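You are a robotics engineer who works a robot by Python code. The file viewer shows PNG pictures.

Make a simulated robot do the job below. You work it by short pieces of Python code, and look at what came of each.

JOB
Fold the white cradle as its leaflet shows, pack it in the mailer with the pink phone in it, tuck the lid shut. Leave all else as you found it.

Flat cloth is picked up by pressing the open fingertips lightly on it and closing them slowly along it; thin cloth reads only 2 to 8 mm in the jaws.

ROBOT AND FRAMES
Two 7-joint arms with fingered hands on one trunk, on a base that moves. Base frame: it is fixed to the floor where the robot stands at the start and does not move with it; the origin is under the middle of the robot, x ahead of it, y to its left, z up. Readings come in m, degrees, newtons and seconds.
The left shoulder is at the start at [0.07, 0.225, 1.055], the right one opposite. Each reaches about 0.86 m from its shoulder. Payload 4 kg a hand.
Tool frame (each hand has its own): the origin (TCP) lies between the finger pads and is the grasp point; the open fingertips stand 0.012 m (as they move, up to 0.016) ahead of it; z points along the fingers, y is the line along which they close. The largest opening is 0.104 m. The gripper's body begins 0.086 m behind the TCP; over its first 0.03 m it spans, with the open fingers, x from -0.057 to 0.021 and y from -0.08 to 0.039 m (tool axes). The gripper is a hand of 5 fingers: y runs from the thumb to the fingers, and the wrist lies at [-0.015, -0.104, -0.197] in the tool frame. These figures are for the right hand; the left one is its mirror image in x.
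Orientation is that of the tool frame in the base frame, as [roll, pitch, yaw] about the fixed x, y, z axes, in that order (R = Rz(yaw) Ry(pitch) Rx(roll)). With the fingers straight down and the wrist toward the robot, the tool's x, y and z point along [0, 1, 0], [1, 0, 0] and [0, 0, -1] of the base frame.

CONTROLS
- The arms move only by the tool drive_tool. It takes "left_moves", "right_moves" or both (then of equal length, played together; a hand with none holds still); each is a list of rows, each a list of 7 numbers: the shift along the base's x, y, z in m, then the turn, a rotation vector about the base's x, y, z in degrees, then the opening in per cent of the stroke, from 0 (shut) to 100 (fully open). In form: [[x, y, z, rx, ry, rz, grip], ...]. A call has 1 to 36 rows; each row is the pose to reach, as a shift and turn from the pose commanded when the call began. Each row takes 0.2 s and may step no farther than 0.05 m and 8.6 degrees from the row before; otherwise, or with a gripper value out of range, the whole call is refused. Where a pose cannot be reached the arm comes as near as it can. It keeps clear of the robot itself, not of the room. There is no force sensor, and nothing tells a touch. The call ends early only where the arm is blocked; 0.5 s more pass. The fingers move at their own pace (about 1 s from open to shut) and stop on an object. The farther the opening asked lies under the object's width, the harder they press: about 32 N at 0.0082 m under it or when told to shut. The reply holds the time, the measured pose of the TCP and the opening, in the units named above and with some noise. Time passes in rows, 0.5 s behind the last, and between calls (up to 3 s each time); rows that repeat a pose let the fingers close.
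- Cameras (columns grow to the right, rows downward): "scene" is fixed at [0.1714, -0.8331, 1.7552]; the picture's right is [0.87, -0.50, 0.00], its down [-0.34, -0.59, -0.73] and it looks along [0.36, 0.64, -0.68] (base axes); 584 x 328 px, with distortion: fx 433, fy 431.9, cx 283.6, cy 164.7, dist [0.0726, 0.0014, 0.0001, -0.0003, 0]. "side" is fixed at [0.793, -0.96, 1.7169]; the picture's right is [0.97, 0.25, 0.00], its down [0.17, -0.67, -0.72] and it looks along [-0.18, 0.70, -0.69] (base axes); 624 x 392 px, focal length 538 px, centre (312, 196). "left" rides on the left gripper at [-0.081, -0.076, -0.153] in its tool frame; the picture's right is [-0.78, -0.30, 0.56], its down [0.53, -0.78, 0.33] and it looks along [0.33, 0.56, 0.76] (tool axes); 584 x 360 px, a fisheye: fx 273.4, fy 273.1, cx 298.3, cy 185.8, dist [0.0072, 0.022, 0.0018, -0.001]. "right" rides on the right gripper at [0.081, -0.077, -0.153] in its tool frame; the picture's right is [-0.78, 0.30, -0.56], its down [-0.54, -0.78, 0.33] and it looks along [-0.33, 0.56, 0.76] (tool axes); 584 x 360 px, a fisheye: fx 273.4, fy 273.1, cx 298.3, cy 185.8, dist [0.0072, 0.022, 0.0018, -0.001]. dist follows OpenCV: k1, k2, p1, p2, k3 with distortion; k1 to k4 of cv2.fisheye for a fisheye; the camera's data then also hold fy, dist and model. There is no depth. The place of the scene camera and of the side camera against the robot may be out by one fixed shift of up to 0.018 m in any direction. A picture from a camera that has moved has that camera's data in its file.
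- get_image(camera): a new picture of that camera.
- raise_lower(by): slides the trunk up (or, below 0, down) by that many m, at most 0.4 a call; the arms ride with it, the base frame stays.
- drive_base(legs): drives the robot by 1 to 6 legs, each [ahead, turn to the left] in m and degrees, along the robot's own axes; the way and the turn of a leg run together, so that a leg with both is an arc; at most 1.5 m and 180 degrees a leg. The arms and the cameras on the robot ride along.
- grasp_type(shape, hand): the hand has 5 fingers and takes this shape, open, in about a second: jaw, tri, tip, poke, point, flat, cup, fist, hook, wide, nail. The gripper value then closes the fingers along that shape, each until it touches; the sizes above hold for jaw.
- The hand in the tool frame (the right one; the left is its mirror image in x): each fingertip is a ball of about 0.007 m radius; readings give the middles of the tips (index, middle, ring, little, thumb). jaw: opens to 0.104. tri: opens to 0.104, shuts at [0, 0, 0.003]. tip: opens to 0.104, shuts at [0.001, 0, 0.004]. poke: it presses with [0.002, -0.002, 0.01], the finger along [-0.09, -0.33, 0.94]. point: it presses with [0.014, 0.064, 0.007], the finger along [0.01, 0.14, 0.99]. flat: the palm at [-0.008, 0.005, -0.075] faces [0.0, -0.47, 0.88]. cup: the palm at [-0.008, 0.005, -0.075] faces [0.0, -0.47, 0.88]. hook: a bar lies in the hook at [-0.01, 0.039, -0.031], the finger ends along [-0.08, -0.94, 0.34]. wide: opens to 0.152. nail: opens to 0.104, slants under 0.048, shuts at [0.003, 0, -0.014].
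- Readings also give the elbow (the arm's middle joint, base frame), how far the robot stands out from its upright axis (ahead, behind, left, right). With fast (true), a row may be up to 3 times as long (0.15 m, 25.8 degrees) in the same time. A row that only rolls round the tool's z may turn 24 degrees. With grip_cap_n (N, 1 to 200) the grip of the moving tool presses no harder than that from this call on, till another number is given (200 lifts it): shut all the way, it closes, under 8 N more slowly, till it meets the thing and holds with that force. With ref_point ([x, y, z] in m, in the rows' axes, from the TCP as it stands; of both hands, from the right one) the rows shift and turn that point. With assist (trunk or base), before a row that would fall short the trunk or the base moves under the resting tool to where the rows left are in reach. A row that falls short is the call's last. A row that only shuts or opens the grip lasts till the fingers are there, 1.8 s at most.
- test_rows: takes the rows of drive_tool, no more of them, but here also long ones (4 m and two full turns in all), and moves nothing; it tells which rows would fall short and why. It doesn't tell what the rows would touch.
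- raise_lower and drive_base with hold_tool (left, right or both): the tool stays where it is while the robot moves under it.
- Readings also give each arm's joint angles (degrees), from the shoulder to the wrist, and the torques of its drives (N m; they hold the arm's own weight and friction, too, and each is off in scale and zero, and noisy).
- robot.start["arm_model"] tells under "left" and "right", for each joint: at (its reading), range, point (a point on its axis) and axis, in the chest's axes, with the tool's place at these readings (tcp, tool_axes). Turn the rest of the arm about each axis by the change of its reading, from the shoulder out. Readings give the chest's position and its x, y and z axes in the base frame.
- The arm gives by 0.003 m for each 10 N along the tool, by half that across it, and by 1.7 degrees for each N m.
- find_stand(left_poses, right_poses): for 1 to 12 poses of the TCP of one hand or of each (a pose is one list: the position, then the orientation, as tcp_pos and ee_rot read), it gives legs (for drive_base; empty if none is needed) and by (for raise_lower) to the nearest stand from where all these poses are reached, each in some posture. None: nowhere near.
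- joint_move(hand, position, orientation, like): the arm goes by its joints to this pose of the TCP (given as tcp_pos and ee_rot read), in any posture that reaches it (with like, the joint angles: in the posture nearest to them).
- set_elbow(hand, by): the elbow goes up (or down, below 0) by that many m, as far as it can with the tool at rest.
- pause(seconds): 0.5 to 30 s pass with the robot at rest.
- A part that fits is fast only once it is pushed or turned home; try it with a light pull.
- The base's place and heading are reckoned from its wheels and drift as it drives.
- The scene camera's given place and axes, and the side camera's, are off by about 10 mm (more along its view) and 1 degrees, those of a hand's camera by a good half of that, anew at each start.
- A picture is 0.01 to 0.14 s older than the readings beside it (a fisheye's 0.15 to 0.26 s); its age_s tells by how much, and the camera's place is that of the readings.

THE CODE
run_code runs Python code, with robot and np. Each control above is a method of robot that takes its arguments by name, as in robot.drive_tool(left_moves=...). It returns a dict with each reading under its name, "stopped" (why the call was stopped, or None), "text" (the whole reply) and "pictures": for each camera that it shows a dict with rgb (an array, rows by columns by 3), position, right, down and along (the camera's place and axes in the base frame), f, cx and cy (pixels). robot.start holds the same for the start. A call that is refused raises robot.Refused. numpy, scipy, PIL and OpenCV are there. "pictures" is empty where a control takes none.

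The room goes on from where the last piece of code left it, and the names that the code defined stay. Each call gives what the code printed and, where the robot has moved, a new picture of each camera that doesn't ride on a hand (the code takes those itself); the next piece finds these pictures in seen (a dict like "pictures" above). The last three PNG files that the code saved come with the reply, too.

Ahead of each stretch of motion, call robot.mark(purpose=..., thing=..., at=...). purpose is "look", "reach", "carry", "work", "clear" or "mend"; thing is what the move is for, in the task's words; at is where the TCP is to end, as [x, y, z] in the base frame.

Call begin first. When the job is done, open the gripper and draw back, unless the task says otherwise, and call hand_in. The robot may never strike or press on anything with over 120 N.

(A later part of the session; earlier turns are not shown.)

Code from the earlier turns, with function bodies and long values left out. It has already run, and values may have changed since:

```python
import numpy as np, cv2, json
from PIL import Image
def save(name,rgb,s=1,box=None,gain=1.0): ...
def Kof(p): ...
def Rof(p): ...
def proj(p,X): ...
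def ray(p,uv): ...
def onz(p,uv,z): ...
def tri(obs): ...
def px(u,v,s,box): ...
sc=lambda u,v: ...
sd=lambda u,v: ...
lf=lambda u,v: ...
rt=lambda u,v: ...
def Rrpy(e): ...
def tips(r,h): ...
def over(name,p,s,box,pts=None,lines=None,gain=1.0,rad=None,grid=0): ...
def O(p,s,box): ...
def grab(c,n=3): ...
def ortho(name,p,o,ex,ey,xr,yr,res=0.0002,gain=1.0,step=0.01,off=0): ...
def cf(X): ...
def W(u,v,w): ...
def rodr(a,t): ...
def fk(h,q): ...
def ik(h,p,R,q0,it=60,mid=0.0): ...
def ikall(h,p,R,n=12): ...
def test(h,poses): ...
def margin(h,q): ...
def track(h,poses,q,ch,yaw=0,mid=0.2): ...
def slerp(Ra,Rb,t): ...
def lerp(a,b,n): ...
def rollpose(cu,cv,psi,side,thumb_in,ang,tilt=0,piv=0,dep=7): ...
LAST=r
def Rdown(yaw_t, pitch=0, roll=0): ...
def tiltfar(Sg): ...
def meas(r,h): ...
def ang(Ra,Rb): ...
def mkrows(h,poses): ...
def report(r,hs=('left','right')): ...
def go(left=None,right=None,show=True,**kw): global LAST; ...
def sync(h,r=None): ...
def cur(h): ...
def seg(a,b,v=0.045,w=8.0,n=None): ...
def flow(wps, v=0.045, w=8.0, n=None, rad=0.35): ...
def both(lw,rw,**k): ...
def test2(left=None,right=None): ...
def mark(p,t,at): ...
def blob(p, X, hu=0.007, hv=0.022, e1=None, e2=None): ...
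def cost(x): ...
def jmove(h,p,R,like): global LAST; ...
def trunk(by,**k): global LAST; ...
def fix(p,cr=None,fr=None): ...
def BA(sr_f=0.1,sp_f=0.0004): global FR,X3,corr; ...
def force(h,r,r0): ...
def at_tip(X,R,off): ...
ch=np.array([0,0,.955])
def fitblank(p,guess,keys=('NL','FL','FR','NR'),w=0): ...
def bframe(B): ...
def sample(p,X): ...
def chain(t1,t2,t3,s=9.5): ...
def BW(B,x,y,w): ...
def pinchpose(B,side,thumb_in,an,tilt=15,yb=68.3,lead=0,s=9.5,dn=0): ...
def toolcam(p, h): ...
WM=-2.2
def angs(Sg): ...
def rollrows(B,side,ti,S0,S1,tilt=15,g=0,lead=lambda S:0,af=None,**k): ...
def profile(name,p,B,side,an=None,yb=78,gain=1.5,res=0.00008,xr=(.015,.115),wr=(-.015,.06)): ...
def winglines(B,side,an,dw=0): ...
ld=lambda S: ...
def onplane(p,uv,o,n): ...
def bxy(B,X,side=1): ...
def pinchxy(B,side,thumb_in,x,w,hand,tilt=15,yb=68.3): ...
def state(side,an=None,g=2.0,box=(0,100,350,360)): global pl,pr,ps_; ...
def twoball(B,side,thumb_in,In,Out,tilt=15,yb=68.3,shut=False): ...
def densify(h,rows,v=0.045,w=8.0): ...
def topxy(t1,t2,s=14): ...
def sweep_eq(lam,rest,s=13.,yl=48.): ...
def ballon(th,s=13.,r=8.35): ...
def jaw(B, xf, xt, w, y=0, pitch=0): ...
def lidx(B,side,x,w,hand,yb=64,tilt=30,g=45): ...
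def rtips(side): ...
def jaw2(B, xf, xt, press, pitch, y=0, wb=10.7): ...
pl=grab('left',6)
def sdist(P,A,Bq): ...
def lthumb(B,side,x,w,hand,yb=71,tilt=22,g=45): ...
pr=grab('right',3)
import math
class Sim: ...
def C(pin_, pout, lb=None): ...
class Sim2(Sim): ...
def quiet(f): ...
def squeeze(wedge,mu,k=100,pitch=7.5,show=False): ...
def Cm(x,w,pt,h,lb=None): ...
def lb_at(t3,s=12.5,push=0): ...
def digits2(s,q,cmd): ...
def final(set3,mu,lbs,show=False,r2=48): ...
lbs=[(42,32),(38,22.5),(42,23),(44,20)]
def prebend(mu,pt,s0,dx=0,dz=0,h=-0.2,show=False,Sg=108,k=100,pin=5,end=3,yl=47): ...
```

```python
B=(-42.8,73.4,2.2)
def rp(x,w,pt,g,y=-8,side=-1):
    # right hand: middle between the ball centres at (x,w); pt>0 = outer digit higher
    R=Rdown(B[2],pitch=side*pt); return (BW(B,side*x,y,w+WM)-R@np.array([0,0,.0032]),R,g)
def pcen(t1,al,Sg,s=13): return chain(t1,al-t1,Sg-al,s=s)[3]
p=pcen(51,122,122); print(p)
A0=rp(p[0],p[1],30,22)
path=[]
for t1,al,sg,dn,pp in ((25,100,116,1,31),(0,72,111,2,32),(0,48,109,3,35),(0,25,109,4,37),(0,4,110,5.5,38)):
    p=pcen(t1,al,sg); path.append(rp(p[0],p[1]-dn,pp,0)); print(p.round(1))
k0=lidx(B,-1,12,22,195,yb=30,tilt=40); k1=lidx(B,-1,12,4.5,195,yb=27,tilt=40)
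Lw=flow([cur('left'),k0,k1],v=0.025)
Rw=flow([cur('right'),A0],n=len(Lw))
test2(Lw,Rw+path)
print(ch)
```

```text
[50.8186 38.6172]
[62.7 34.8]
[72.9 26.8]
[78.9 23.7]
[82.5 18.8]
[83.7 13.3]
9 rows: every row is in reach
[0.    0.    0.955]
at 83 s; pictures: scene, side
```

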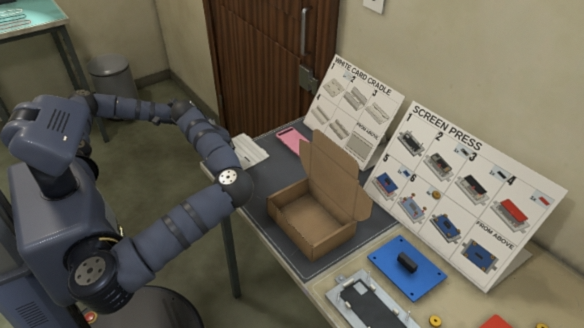

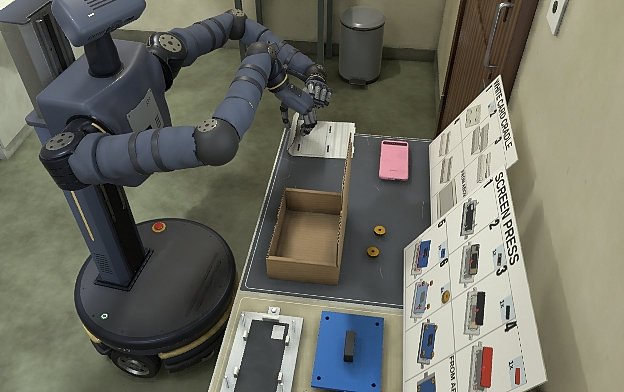

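```python
mark('reach','white cradle',A0[0])
r=go(left=Lw,right=Rw)
state(-1,(51,71,0)); rtips(-1)
im=profile(None,pl,B,-1,(51,71,0),yb=-6,gain=1.6,res=0.0001,xr=(.0,.11),wr=(-.010,.07)); Image.fromarray(im).save('c.png')
```

```text
NOTE ["left joints allow a turn about the tool's z of: [290.0, -60.0]", "right joints allow a turn about the tool's z of: [30.0, -110.0]"]
t 85.3 stopped None chest z 0.9557
left T [-62.3 123.2 -15.8] err [-0.1  1.1  2.7] rot err 0.6 gap 0.0483 q [66.3, 69.5, -81.5, 91.5, -3.6, 59.9, 90.9] tq [7.48, 4.75, 4.41, 1.54, -0.3, -0.14, -0.13]
    tips [[-55.6, 99.9, 5.8], [-48.7, 162.2, 8.0], [-32.7, 173.1, 6.5], [-20.5, 178.6, 6.2], [-70.0, 141.1, -41.5]]
right T [-91.7  63.6  38.4] err [-0.   0.1 -0.8] rot err 0.2 gap 0.0236 q [103.3, -7.7, -87.2, 68.0, 95.6, -93.2, 67.7] tq [16.75, 3.63, 6.64, -0.16, -0.27, 0.01, -0.12]
    tips [[-78.9, 69.6, 26.8], [-76.5, 53.3, 25.3], [-73.4, 37.7, 28.2], [-64.7, 21.4, 37.8], [-109.5, 62.9, 46.1]]
left index [11.8 27.   8. ] thumb [ 24.6  68.7 -39.3] [0.0, 0.0322, 0.0039] [-0.0001, -0.0321, 0.0029]
right tips [[36.2, -2.4, 29.0], [34.5, -18.8, 27.5], [32.0, -34.5, 30.4], [23.9, -51.1, 40.0], [67.0, -8.0, 48.3]] force [-1.3 -1.5 -0.9]
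at 85 s; pictures: scene, side, a.png, b.png, c.png
```

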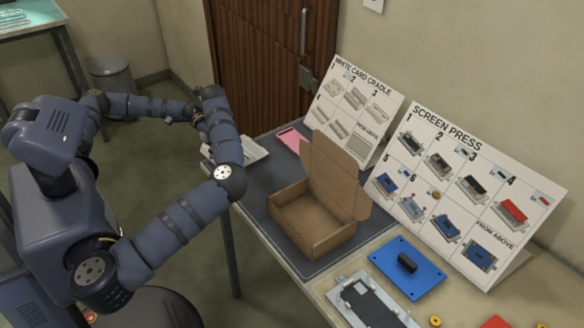

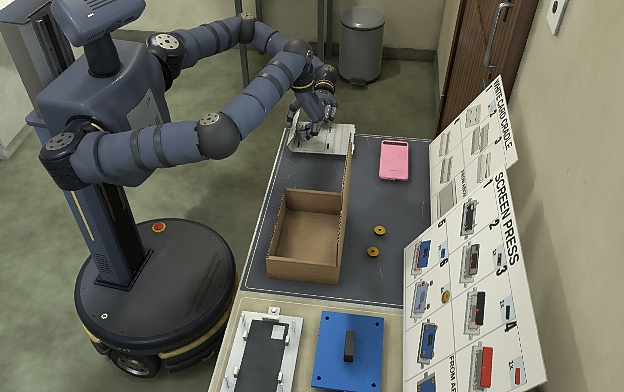

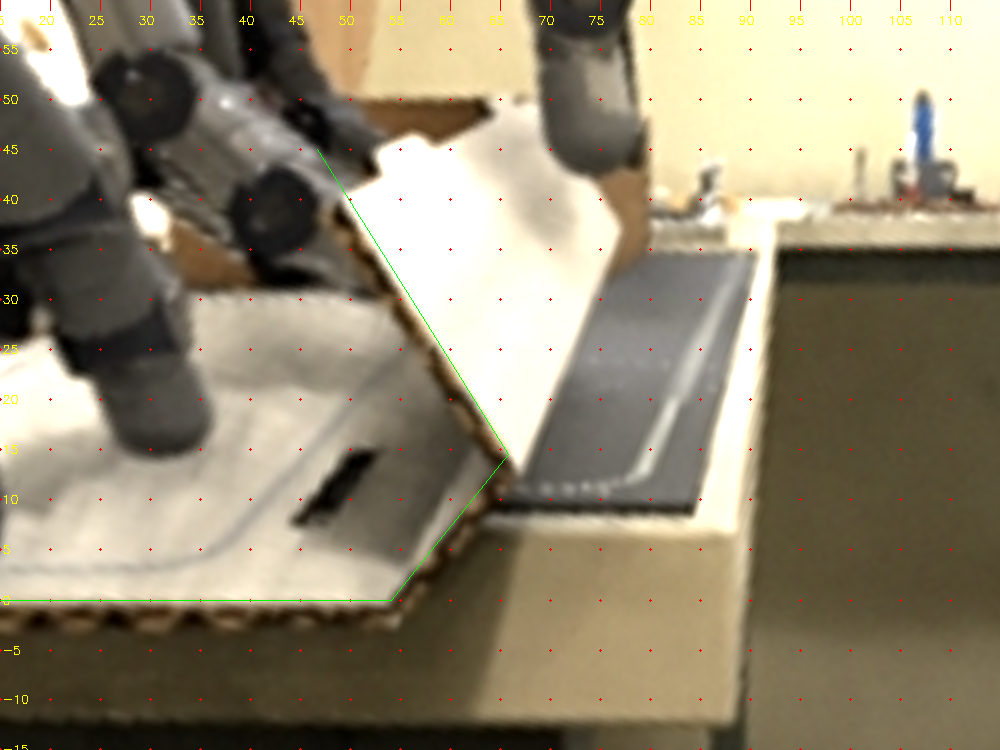

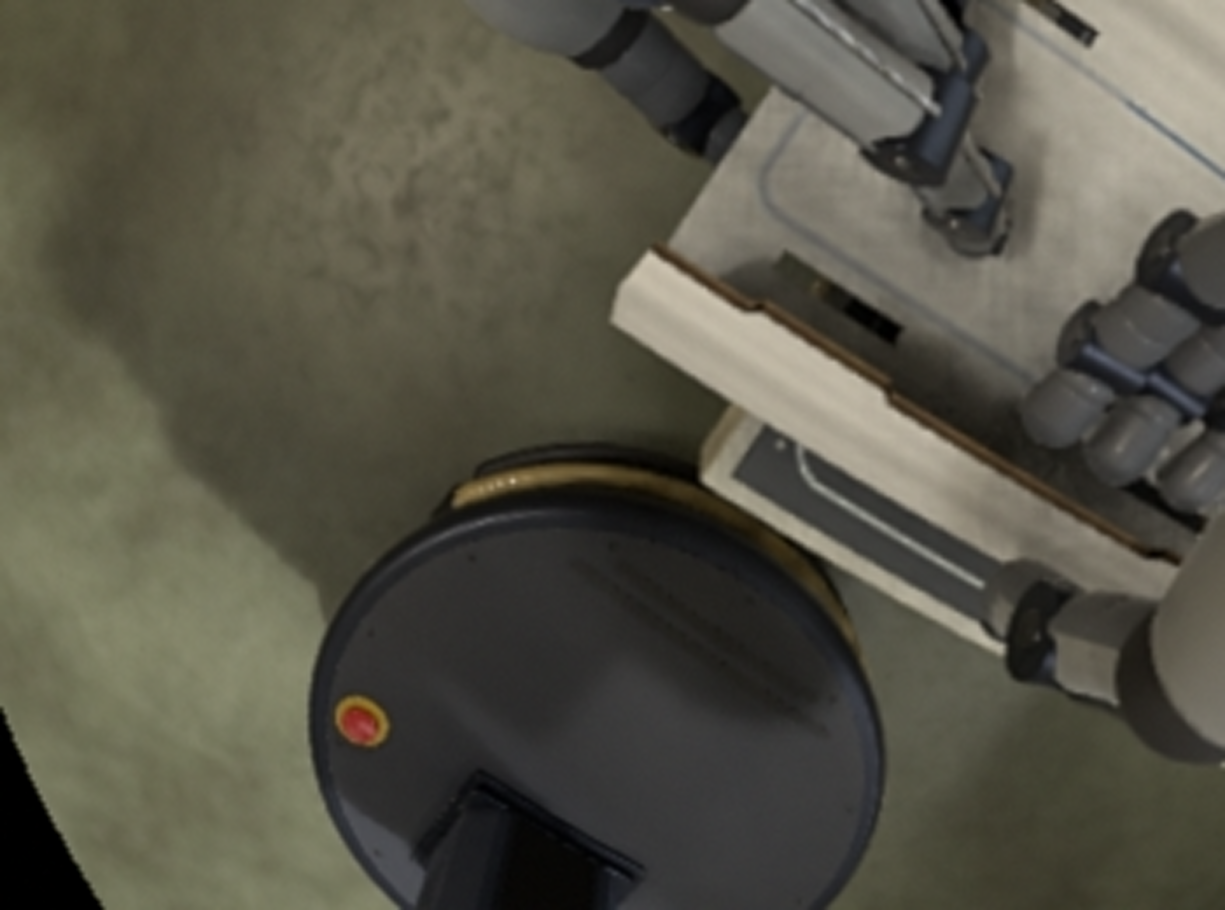

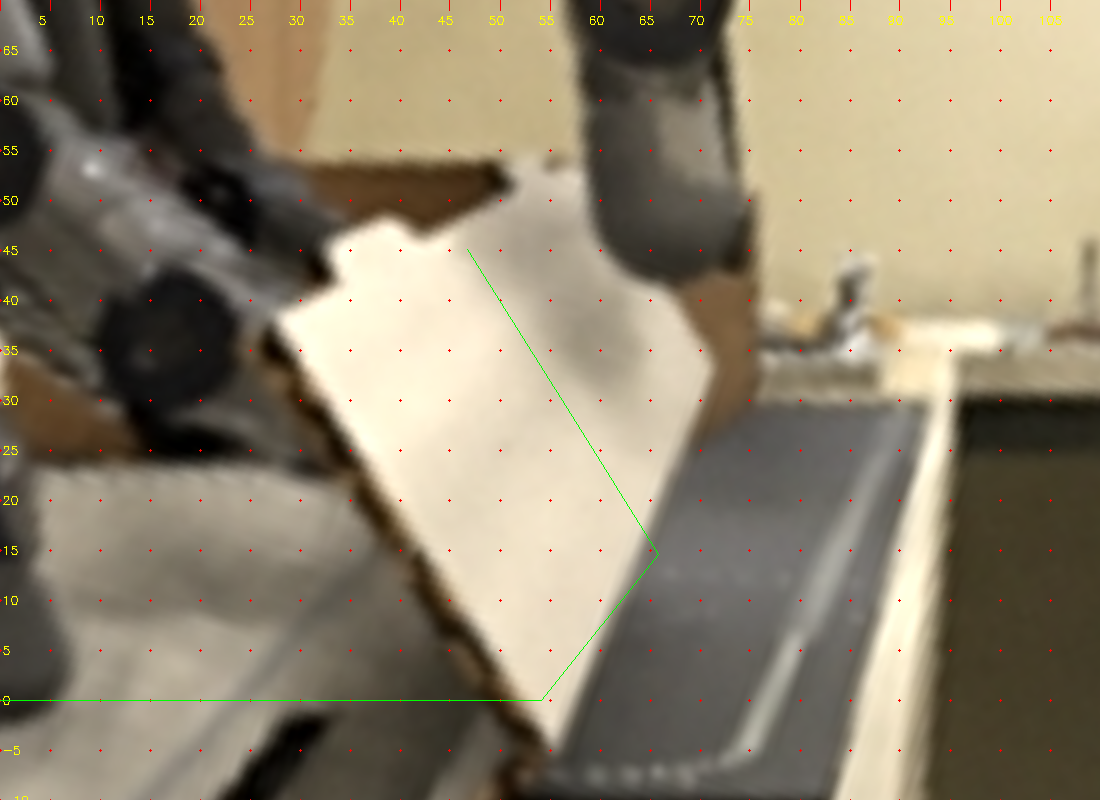

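```python
print(bxy(B,fix(pl)['position'],-1),bxy(B,fix(pr)['position'],-1))
T=tips(LAST,'right')
over('a.png',fix(pl),7,(230,120,430,290),pts=list(T),lines=winglines(B,-1,(51,71,0)),gain=1.3,rad=.007)
over('b.png',fix(pr),5,(150,140,380,310),pts=list(T),lines=winglines(B,-1,(51,71,0)),gain=1.3,rad=.007)
```

```text
[ 87.1 224.8  43.7] [ 36.8  74.1 198.9]
at 85 s; pictures: a.png, b.png
```

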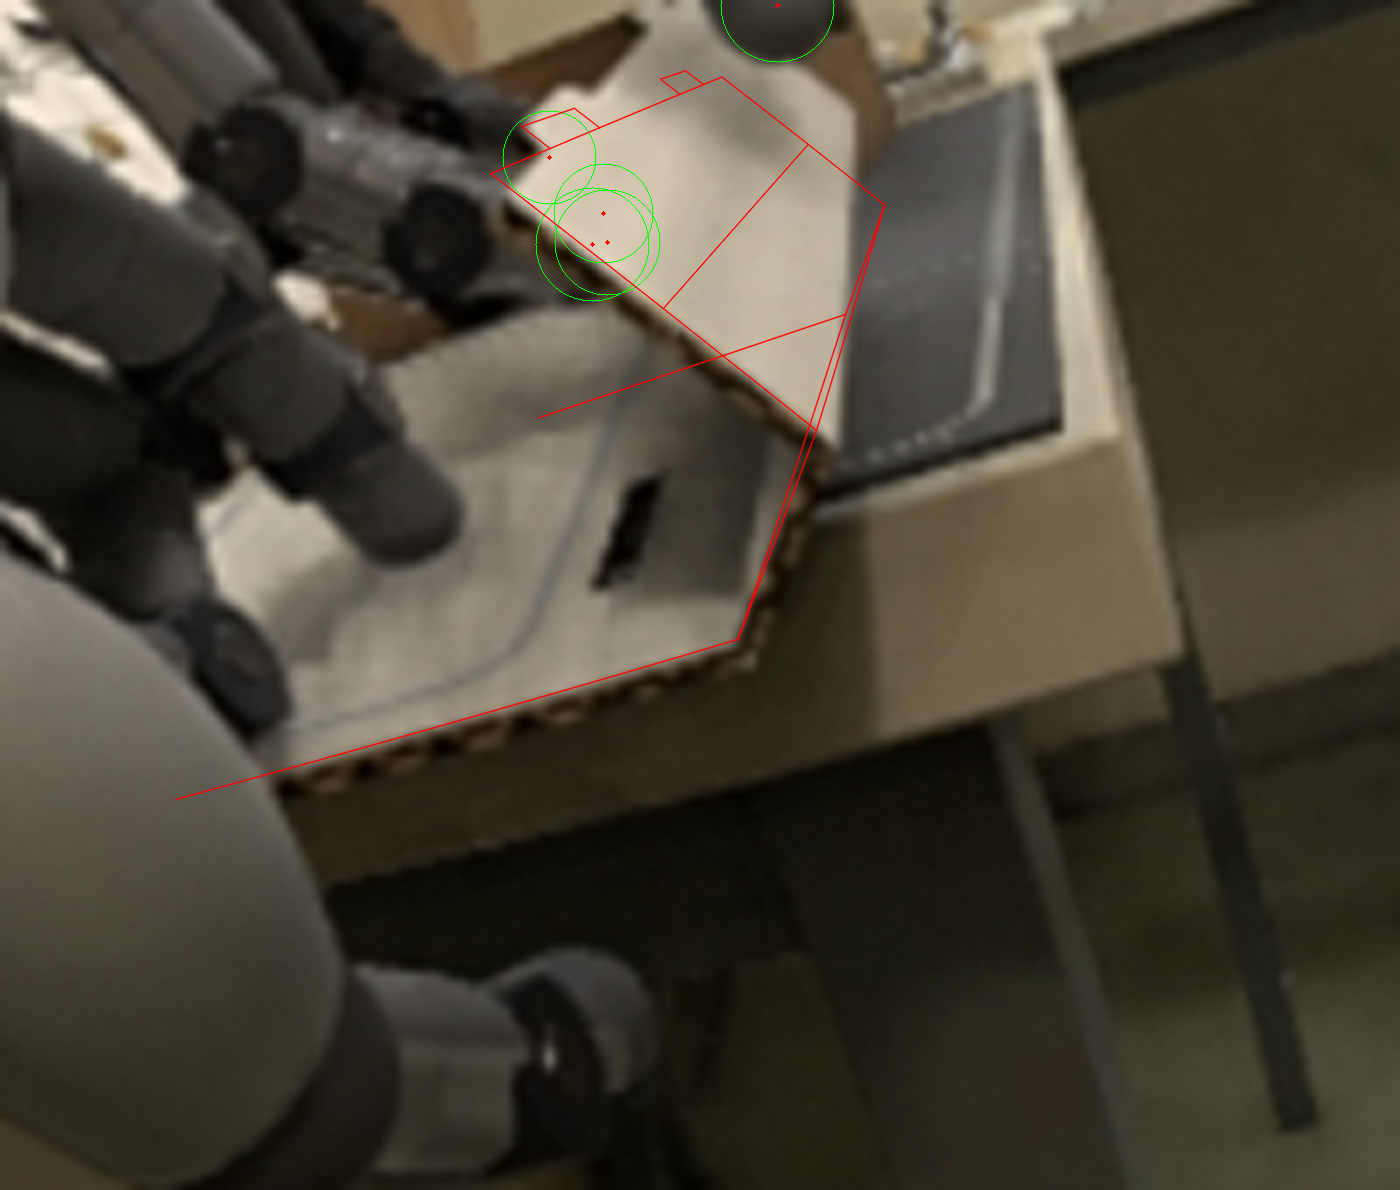

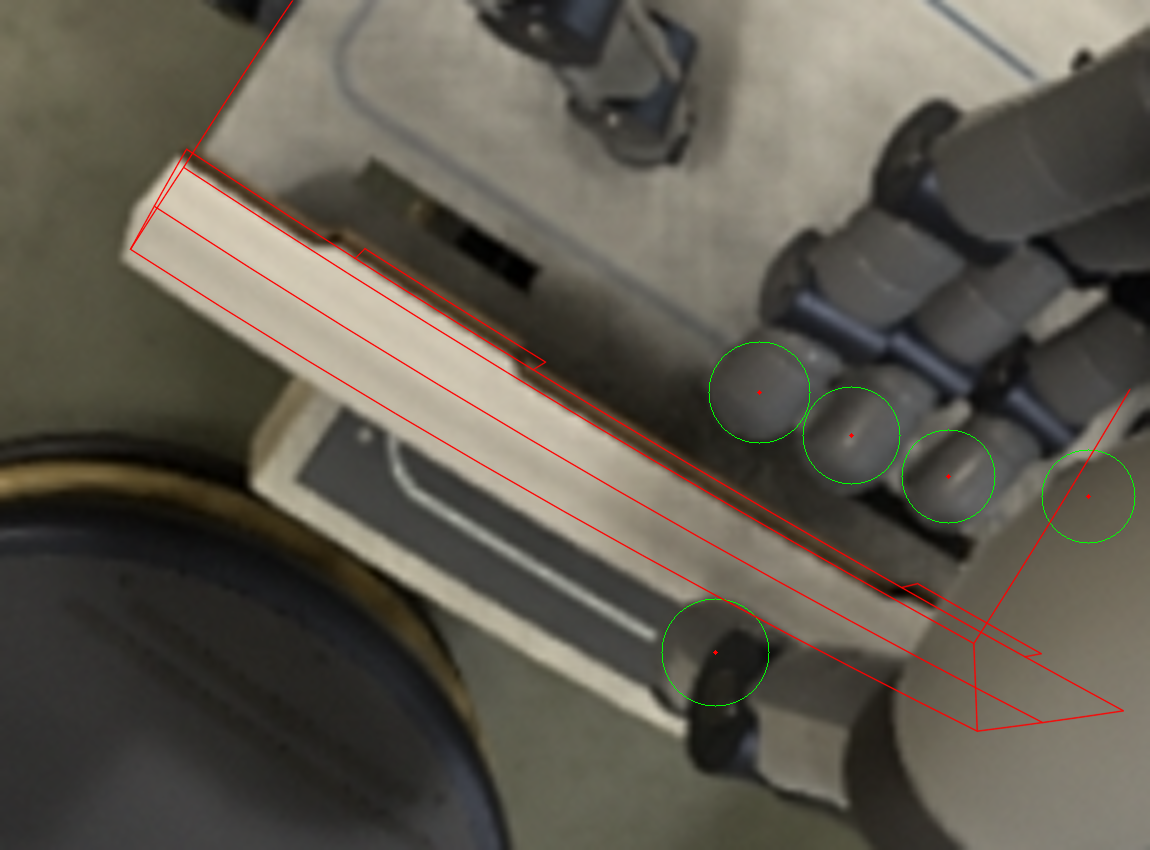

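```python
k1=lidx(B,-1,12,5,195,yb=27,tilt=52,g=45)
Lw=seg(cur('left'),k1,w=5)
if test2(Lw):
    mark('mend','white cradle',k1[0])
    r=go(left=Lw)
    state(-1,(51,71,0)); rtips(-1)
    T=tips(LAST,'right')
    over('c.png',fix(pl),6,(220,100,440,290),pts=list(T),lines=winglines(B,-1,(51,71,0)),gain=1.3,rad=.007)
    over('b.png',fix(pr),5,(150,140,380,310),pts=list(T),lines=winglines(B,-1,(51,71,0)),gain=1.3,rad=.007)
```

```text
3 rows: every row is in reach
NOTE ["left joints allow a turn about the tool's z of: [300.0, -50.0]"]
t 86.3 stopped None chest z 0.9558
left T [-60.8 125.6  -9.4] err [ 0.3 -0.5  3.7] rot err 0.7 gap 0.0482 q [75.2, 68.5, -84.3, 91.7, -17.2, 61.2, 103.6] tq [8.97, 4.19, 4.7, -0.06, -0.39, 0.09, -0.05]
    tips [[-56.2, 98.4, 6.3], [-45.8, 158.4, 21.8], [-27.3, 166.8, 22.0], [-15.6, 172.9, 22.7], [-67.2, 148.7, -30.9]]
left index [12.4 25.5  8.5] thumb [ 21.5  76.2 -28.7] [-0.0004, 0.0314, 0.0045] [-0.0001, -0.0321, 0.0029]
right tips [[35.2, -4.3, 29.7], [33.4, -20.7, 28.2], [30.9, -36.4, 31.1], [22.8, -53.0, 40.7], [66.0, -9.8, 49.0]] force [-1.4 -0.9 -1.6]
at 86 s; pictures: scene, side, a.png, c.png, b.png
```

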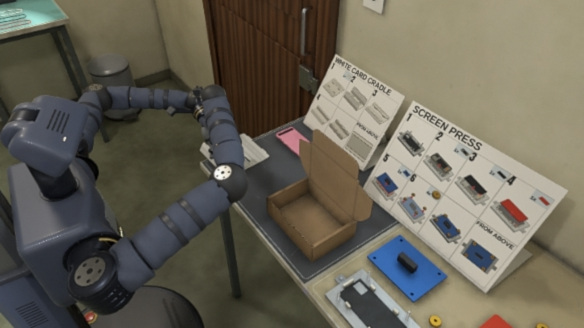

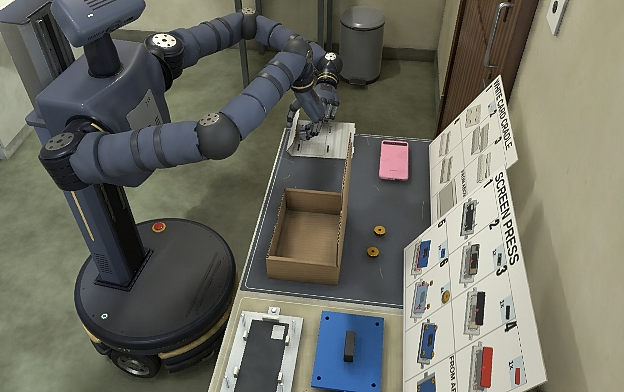

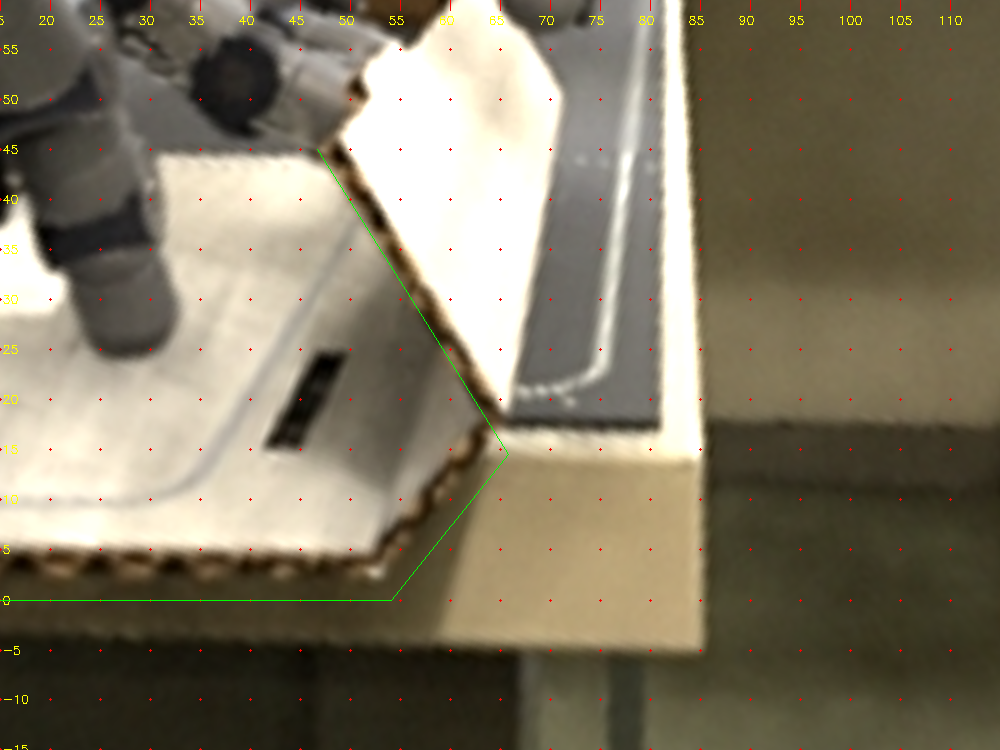

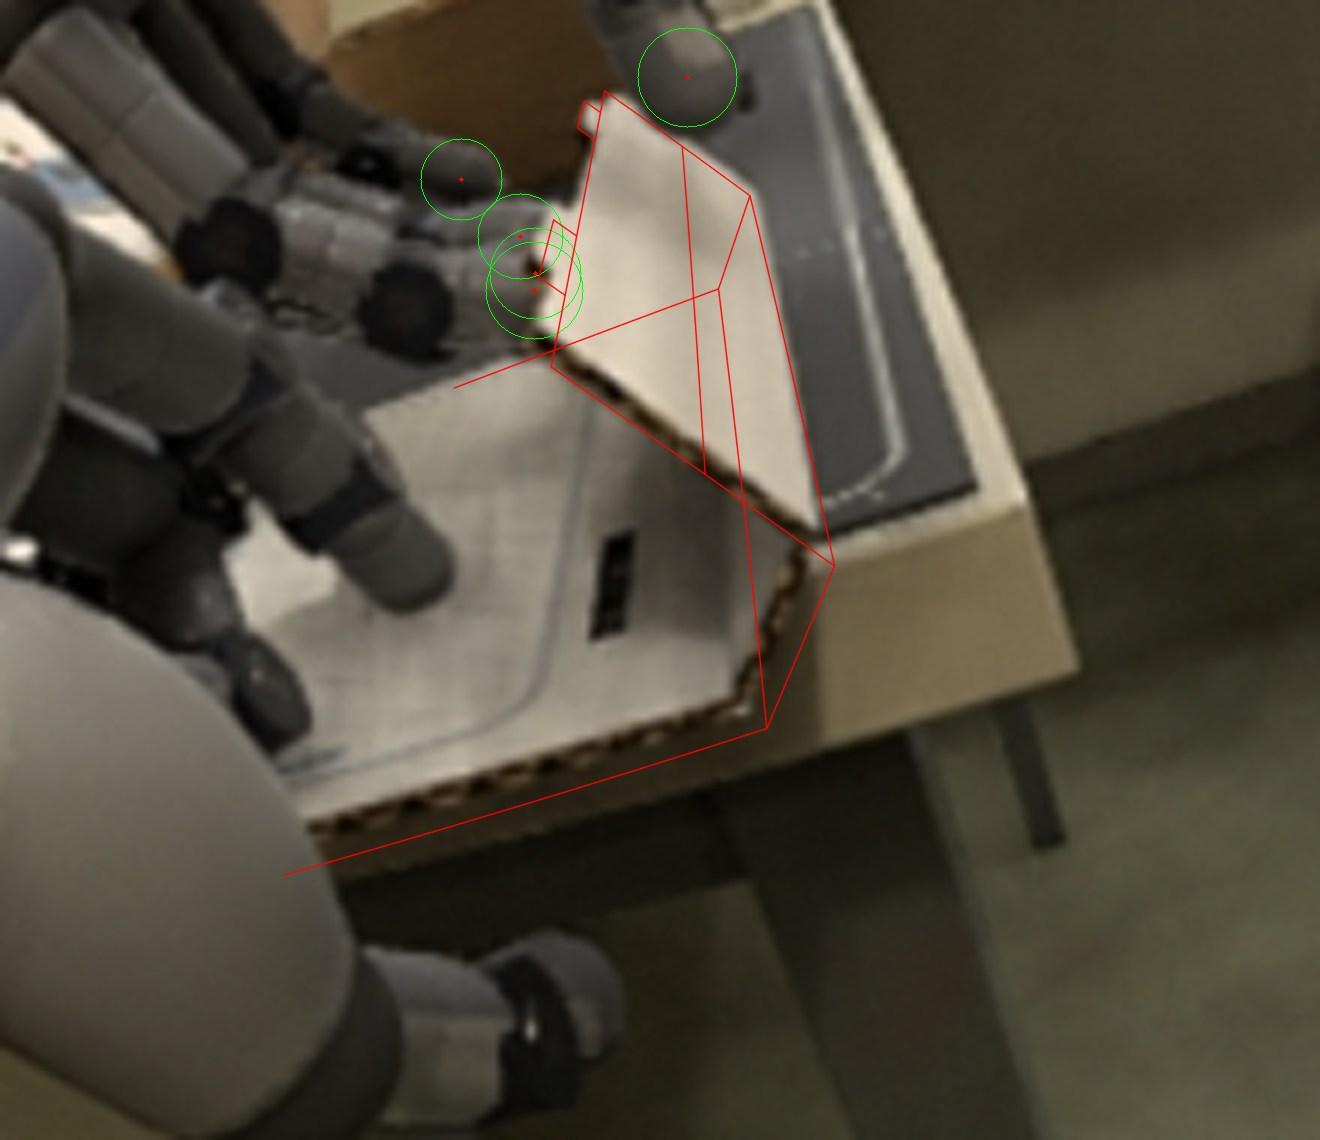

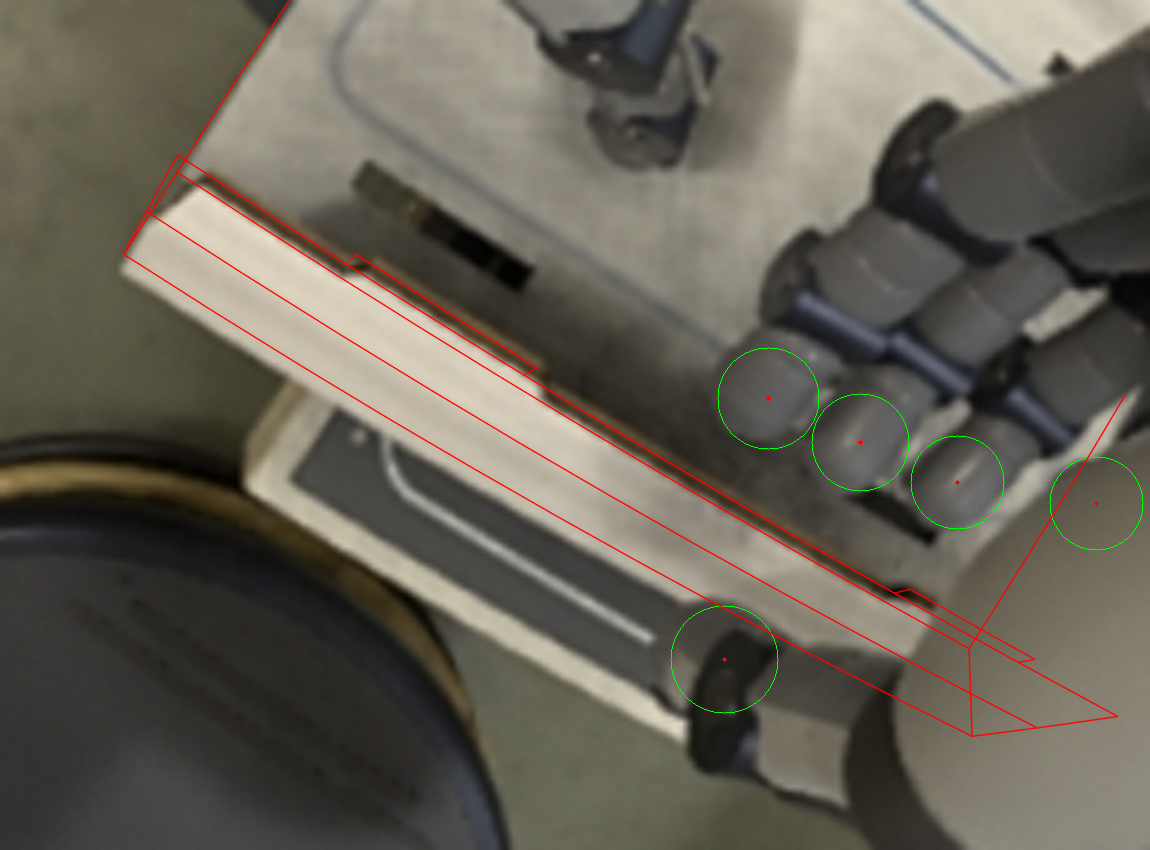

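```python
Rw=[(A0[0],A0[1],0)]*2+flow([(A0[0],A0[1],0)]+path,v=0.007,w=4)
print(len(Rw))
mark('work','white cradle',Rw[-1][0])
r=go(right=Rw,grip_cap_n=40)
state(-1,(0,4,105)); rtips(-1)
```

```text
10
NOTE ["right joints allow a turn about the tool's z of: [30.0, -120.0]"]
t 89.5 stopped None chest z 0.9558
right T [-122.6   62.3   14.4] err [1.5 0.  6.3] rot err 0.5 gap 0.0001 q [99.2, -7.2, -86.9, 70.1, 98.7, -95.0, 69.1] tq [11.1, 0.22, 1.9, 0.92, -0.41, -0.13, -0.02]
    tips [[-122.2, 69.1, 11.8], [-121.0, 53.2, 11.6], [-119.0, 34.6, 14.2], [-112.4, 19.3, 22.0], [-132.0, 62.7, 17.6]]
left index [12.8 27.3  8.8] thumb [ 21.7  75.7 -27.5] [-0.0004, 0.0291, 0.0038] [-0.0001, -0.0321, 0.0029]
right tips [[79.5, -1.2, 14.0], [78.9, -17.2, 13.8], [77.6, -35.8, 16.4], [71.6, -51.4, 24.2], [89.5, -7.3, 19.8]] force [ -3.8  -0.7 -16.4]
at 90 s; pictures: scene, side, a.png, b.png, c.png
```

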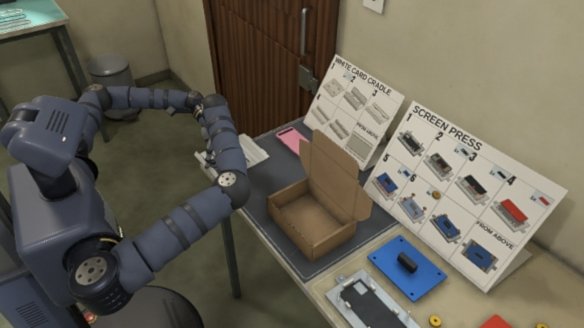

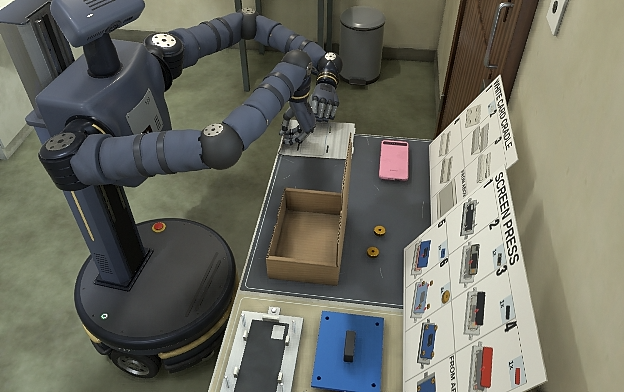

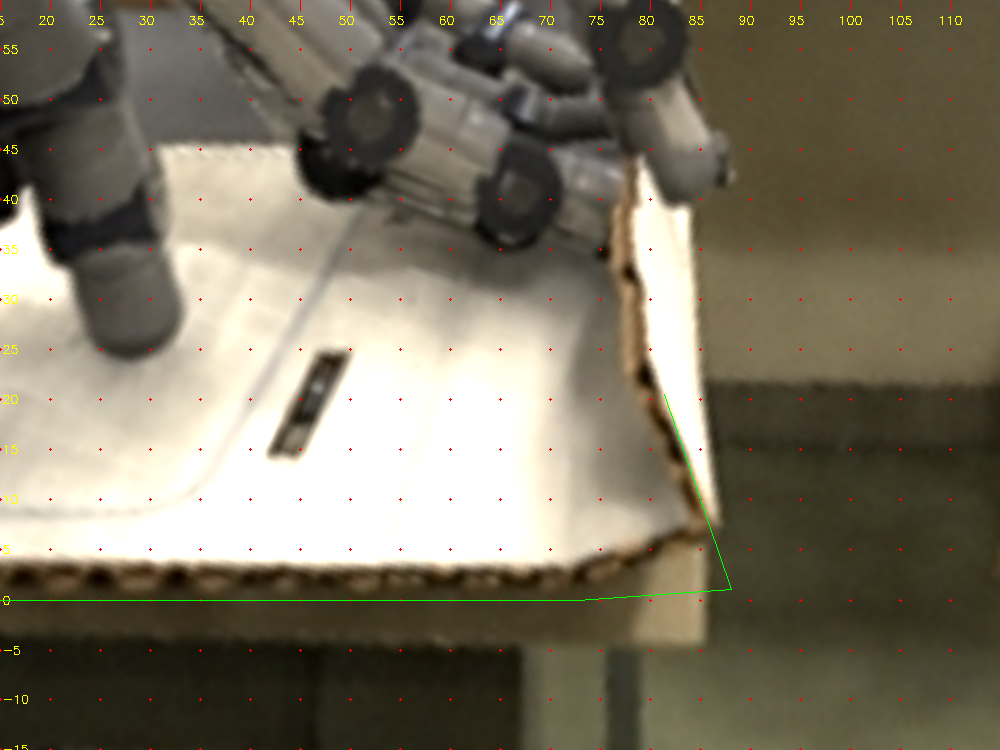

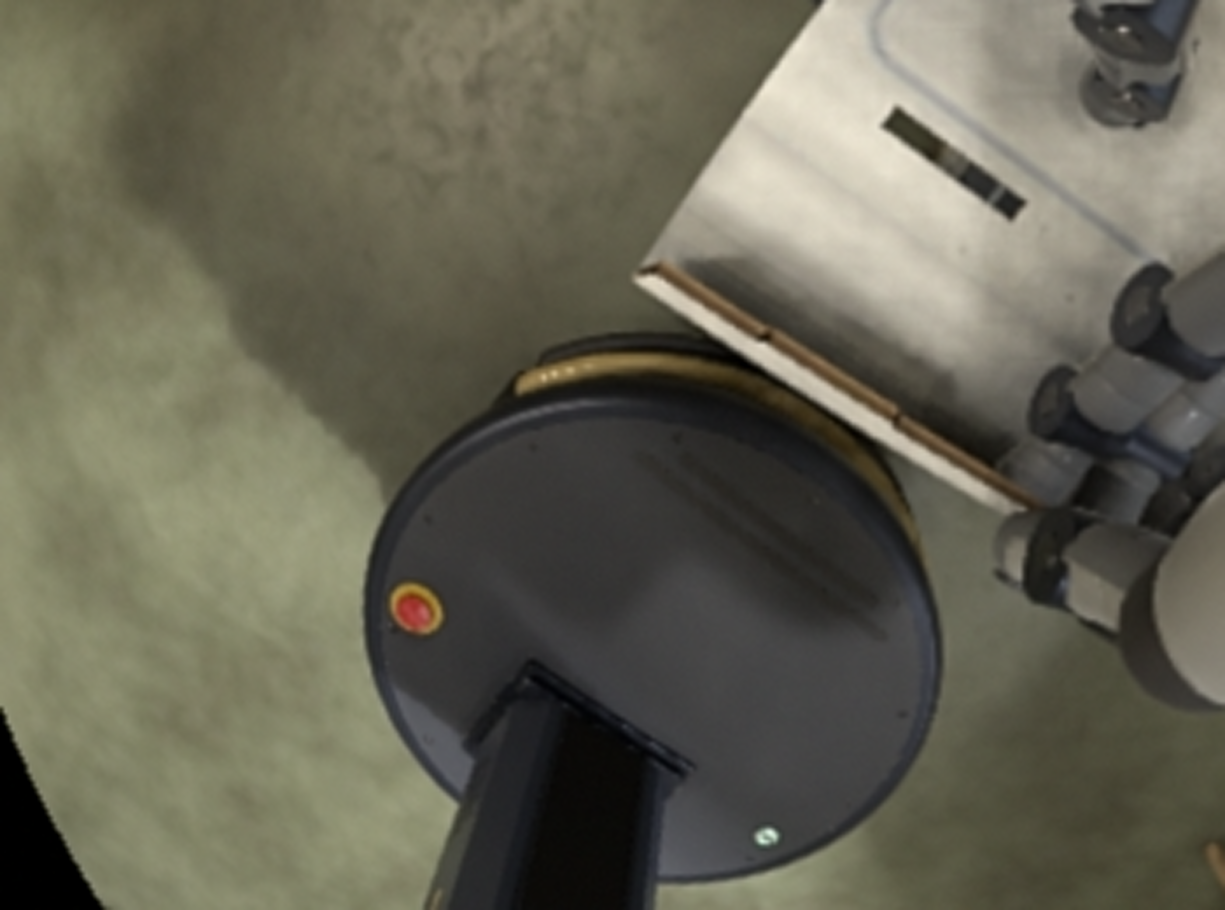

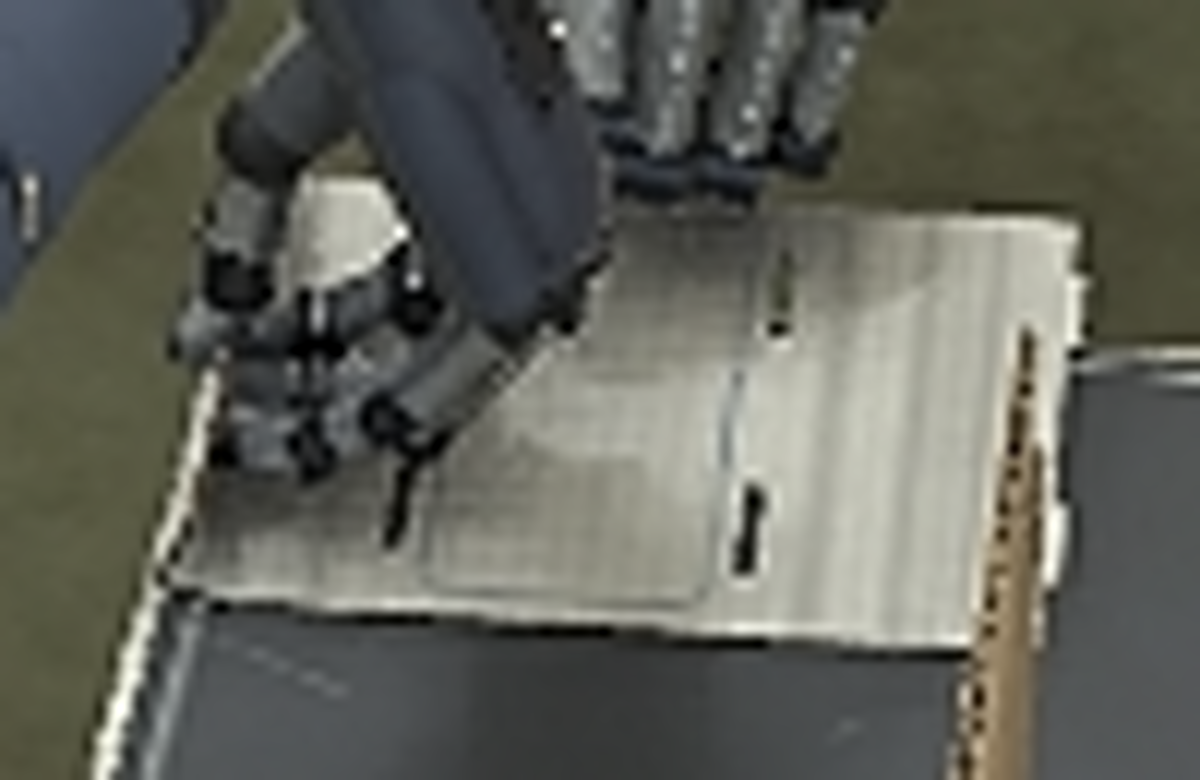

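```python
def final(set3,mu,lx,lw,show=False,r2=52,xf_end=33,xt_end=59.5,wf=3):
    S=Sim2((46,r2,set3),pin=0,mu=mu)
    f=lambda xf,xt,m,wf=wf,wt=None:C((xf,wf),(xt,wt or wf+(xt-xf)*0.14),m)
    m=(lx,lw)
    out=quiet(lambda:S.run([f(4,78,(66,55),12,19),f(4,78,(66,55)),f(4,63,(45,45)),f(4,63,(lx,38)),f(10,63,m),f(20,62.5,m),f(27,61.5,m),f(xf_end,xt_end,m),f(xf_end,xt_end,(lx,16))],ds=1.0))
    if show: print('\n'.join(out)); S.draw('b.png')
    cut=lambda s:s[:s.index('rest')]+s[s.index('tab'):s.index('F [')]
    return ' | '.join(cut(out[i]) for i in (3,5,6,7))
for s3 in (45,56):
    for lw in (25,22.5,20):
        for mu in (0.25,0.6): print(s3,lw,mu,final(s3,mu,46,lw))
final(52,0.4,46,22.5,True)
```

```text
45 25 0.25 th [87. 76. 45.] tab [23.3 13.9]  | th [89. 66. 42.] tab [22.  19.7]  | th [93. 54. 35.] tab [21.  26.1]  | th [103.  36.  40.] tab [18.9 28.2] 
45 25 0.6 th [88. 75. 45.] tab [22.8 13.7]  | th [90. 66. 42.] tab [21.5 18.9]  | th [92. 56. 39.] tab [21.2 24.1]  | th [91. 60. 31.] tab [21. 25.] 
45 22.5 0.25 th [86. 83. 45.] tab [24.1 10.3]  | th [86. 91. 64.] tab [30.6  2.3]  | th [83. 86. 87.] tab [36.5  2.2]  | th [82. 87. 87.] tab [37.1  2. ] 
45 22.5 0.6 th [88. 81. 45.] tab [23.5 10.2]  | th [85. 77. 65.] tab [27.9  8.5]  | th [84. 64. 91.] tab [33.   9.4]  | th [82. 68. 89.] tab [33.5  8.9] 
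45 20 0.25 th [87. 90. 45.] tab [25.2  6.5]  | th [85. 93. 60.] tab [30.1  2.3]  | th [83. 87. 85.] tab [36.1  2.2]  | th [82. 88. 85.] tab [36.4  2. ] 
45 20 0.6 th [89. 88. 45.] tab [24.8  6.1]  | th [89. 92. 55.] tab [28.2  2.3]  | th [85. 88. 75.] tab [33.   2.2]  | th [84. 89. 74.] tab [33.3  2. ] 
56 25 0.25 th [87. 76. 56.] tab [25.2 10.7]  | th [90. 61. 49.] tab [22.6 19.2]  | th [92. 50. 46.] tab [21.9 25. ]  | th [102.  33.  51.] tab [20.  26.4] 
56 25 0.6 th [89. 74. 56.] tab [24.7 10.6]  | th [87. 68. 72.] tab [27.9 10.4]  | th [87. 56. 94.] tab [32.3 11.5]  | th [84. 58. 93.] tab [32.7 11.5] 
56 22.5 0.25 th [87. 82. 56.] tab [26.2  7.6]  | th [87. 87. 70.] tab [31.2  2.3]  | th [85. 94. 87.] tab [38.7 -0.7]  | th [ 85. 104.  76.] tab [38.7 -3.4] 
56 22.5 0.6 th [88. 81. 56.] tab [25.9  7.4]  | th [89. 85. 66.] tab [29.4  2.9]  | th [87. 83. 85.] tab [34.8  2.3]  | th [86. 85. 84.] tab [35.2  2. ] 
56 20 0.25 th [87. 89. 56.] tab [27.7  4.1]  | th [87. 88. 67.] tab [30.7  2.3]  | th [86. 99. 81.] tab [38.7 -2.4]  | th [ 86. 103.  76.] tab [38.7 -3.4] 
56 20 0.6 th [89. 88. 56.] tab [27.5  3.6]  | th [90. 88. 62.] tab [28.8  2.3]  | th [87. 84. 81.] tab [34.   2.2]  | th [86. 85. 81.] tab [34.4  2.1] 
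th [46. 52. 52.] rest [46. 52. 52.] sh 0.0 lift -0.2 tab [48.2 38.2] F [-0.5 13.3] FL [-0. -0.] {(5, 0): 13, ('t', 1): 9}
th [83. 52. 52.] rest [46. 52. 52.] sh -0.0 lift -0.2 tab [26.4 27.1] F [ 1.5 13.3] FL [-0. -0.] {(5, 0): 14, (6, 1): 4, ('t', 1): 9}
th [82. 52. 52.] rest [46. 52. 52.] sh -0.1 lift -0.2 tab [26.6 27.2] F [ 1.6 13.3] FL [-0. -0.] {(5, 0): 14, (6, 1): 4, ('t', 1): 9}
th [88. 81. 52.] rest [46. 52. 52.] sh 0.0 lift -0.4 tab [25.   8.5] F [-3.5 13.5] FL [0.2 5.8] {(5, 0): 13, (6, 1): 2, (12, 2): 6, ('t', 1): 15}
th [89. 80. 52.] rest [46. 52. 52.] sh 0.1 lift -0.4 tab [24.7  8.4] F [-2.8 13.7] FL [0.2 5.7] {(5, 0): 13, (6, 1): 2, (12, 2): 6, ('t', 1): 16}
th [88. 88. 66.] rest [46. 52. 52.] sh 0.2 lift -0.4 tab [30.1  2.3] F [-1.5 14. ] FL [-0.2  4.7] {(0, 3): 2, (5, 0): 12, (6, 1): 5, (12, 2): 5, ('t', 1): 16}
th [85. 84. 87.] rest [46. 52. 52.] sh 0.2 lift -0.4 tab [35.8  2.3] F [-0.4 14.3] FL [1.1 5.6] {(0, 3): 8, (5, 0): 13, (6, 1): 12, (12, 2): 6, ('t', 1): 17, ('tab', 0): 2}
th [84. 85. 86.] rest [46. 52. 52.] sh 0.2 lift -0.6 tab [36.1  2. ] F [ 0.5 13.6] FL [ 1.2 11.7] {(0, 3): 9, (5, 0): 12, (6, 1): 13, (12, 2): 12, ('t', 1): 22, ('tab', 0): 7}
at 90 s; pictures: b.png
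```

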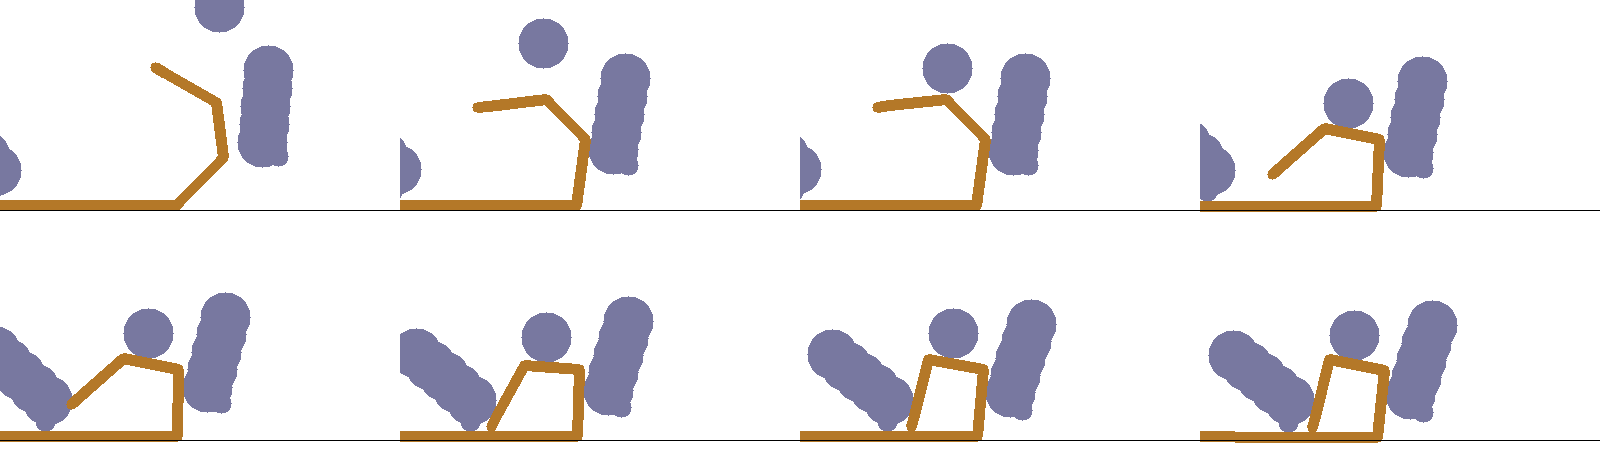

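```python
def rb(F,Tm,y=-8,side=-1):
    # right hand from the inner and outer ball centres
    d=np.subtract(Tm,F); m=np.add(F,Tm)/2
    return rp(m[0],m[1],np.degrees(np.arctan2(d[1],d[0])),max(0,(np.linalg.norm(d)-15)/1.04),y,side)
push=rp(82.3,4.0,38,0)
Rw=[push,push,rp(82,12,37,0),rb((72,14),(90,26)),rb((60,15),(88,29.5)),rb((44,14),(85,29.5)),rb((26,13),(81,28)),rb((10,11),(77,23),-6),rb((6,5),(72,15),-5),rb((6,3.5),(66,12),-4),rb((6,3.5),(62.8,11.5),-4)]
Rw=densify('right',Rw,w=8.4); print(len(Rw),[round(x[2]) for x in Rw])
Lp=flow([cur('left'),lidx(B,-1,9,24,195,yb=33,tilt=46),lidx(B,-1,16,43,195,yb=42,tilt=38),lidx(B,-1,44,43,192,yb=46,tilt=34)],v=0.022)
Lw=[cur('left')]*(len(Rw)-2)+Lp
if test2(Lw,Rw):
    mark('work','white cradle',Rw[-1][0])
    r=go(left=Lw,right=Rw)
    state(-1,(88,52,55)); rtips(-1)
```

```text
11 [0, 0, 0, 6, 16, 28, 40, 51, 50, 44, 41]
14 rows: every row is in reach
NOTE ["left joints allow a turn about the tool's z of: [280.0, -50.0]", "right joints allow a turn about the tool's z of: [40.0, -140.0]"]
t 93.6 stopped None chest z 0.9575
left T [-94.8 138.5  18.4] err [-0.6  1.   0.9] rot err 0.3 gap 0.0469 q [63.3, 77.0, -78.7, 99.2, 3.0, 60.1, 84.5] tq [8.79, 6.49, 7.0, 1.11, 1.16, 0.44, 0.01]
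    tips [[-90.0, 119.2, 40.0], [-84.2, 179.9, 39.6], [-66.4, 189.5, 38.2], [-55.2, 196.5, 37.6], [-101.3, 153.9, -9.2]]
right T [-76.3  67.6  15. ] err [ 0.3 -0.5  6.5] rot err 0.5 gap 0.044 q [104.9, -4.0, -92.9, 86.3, 76.9, -83.0, 83.5] tq [10.98, 2.29, 2.37, 0.57, -0.4, -0.07, -0.15]
    tips [[-51.6, 75.1, 8.3], [-50.4, 57.6, 7.1], [-53.6, 41.0, 12.2], [-47.5, 25.6, 23.7], [-110.9, 64.1, 18.3]]
left index [45.4 47.6 42.2] thumb [55.4 82.7 -7. ] [-0.0004, 0.0291, 0.0038] [-0.0001, -0.0321, 0.0029]
right tips [[8.7, 2.0, 10.5], [8.2, -15.5, 9.3], [12.0, -32.0, 14.4], [6.5, -47.6, 25.9], [68.4, -6.7, 20.5]] force [  3.7  -0.5 -15.4]
at 94 s; pictures: scene, side, a.png, b.png, c.png
```

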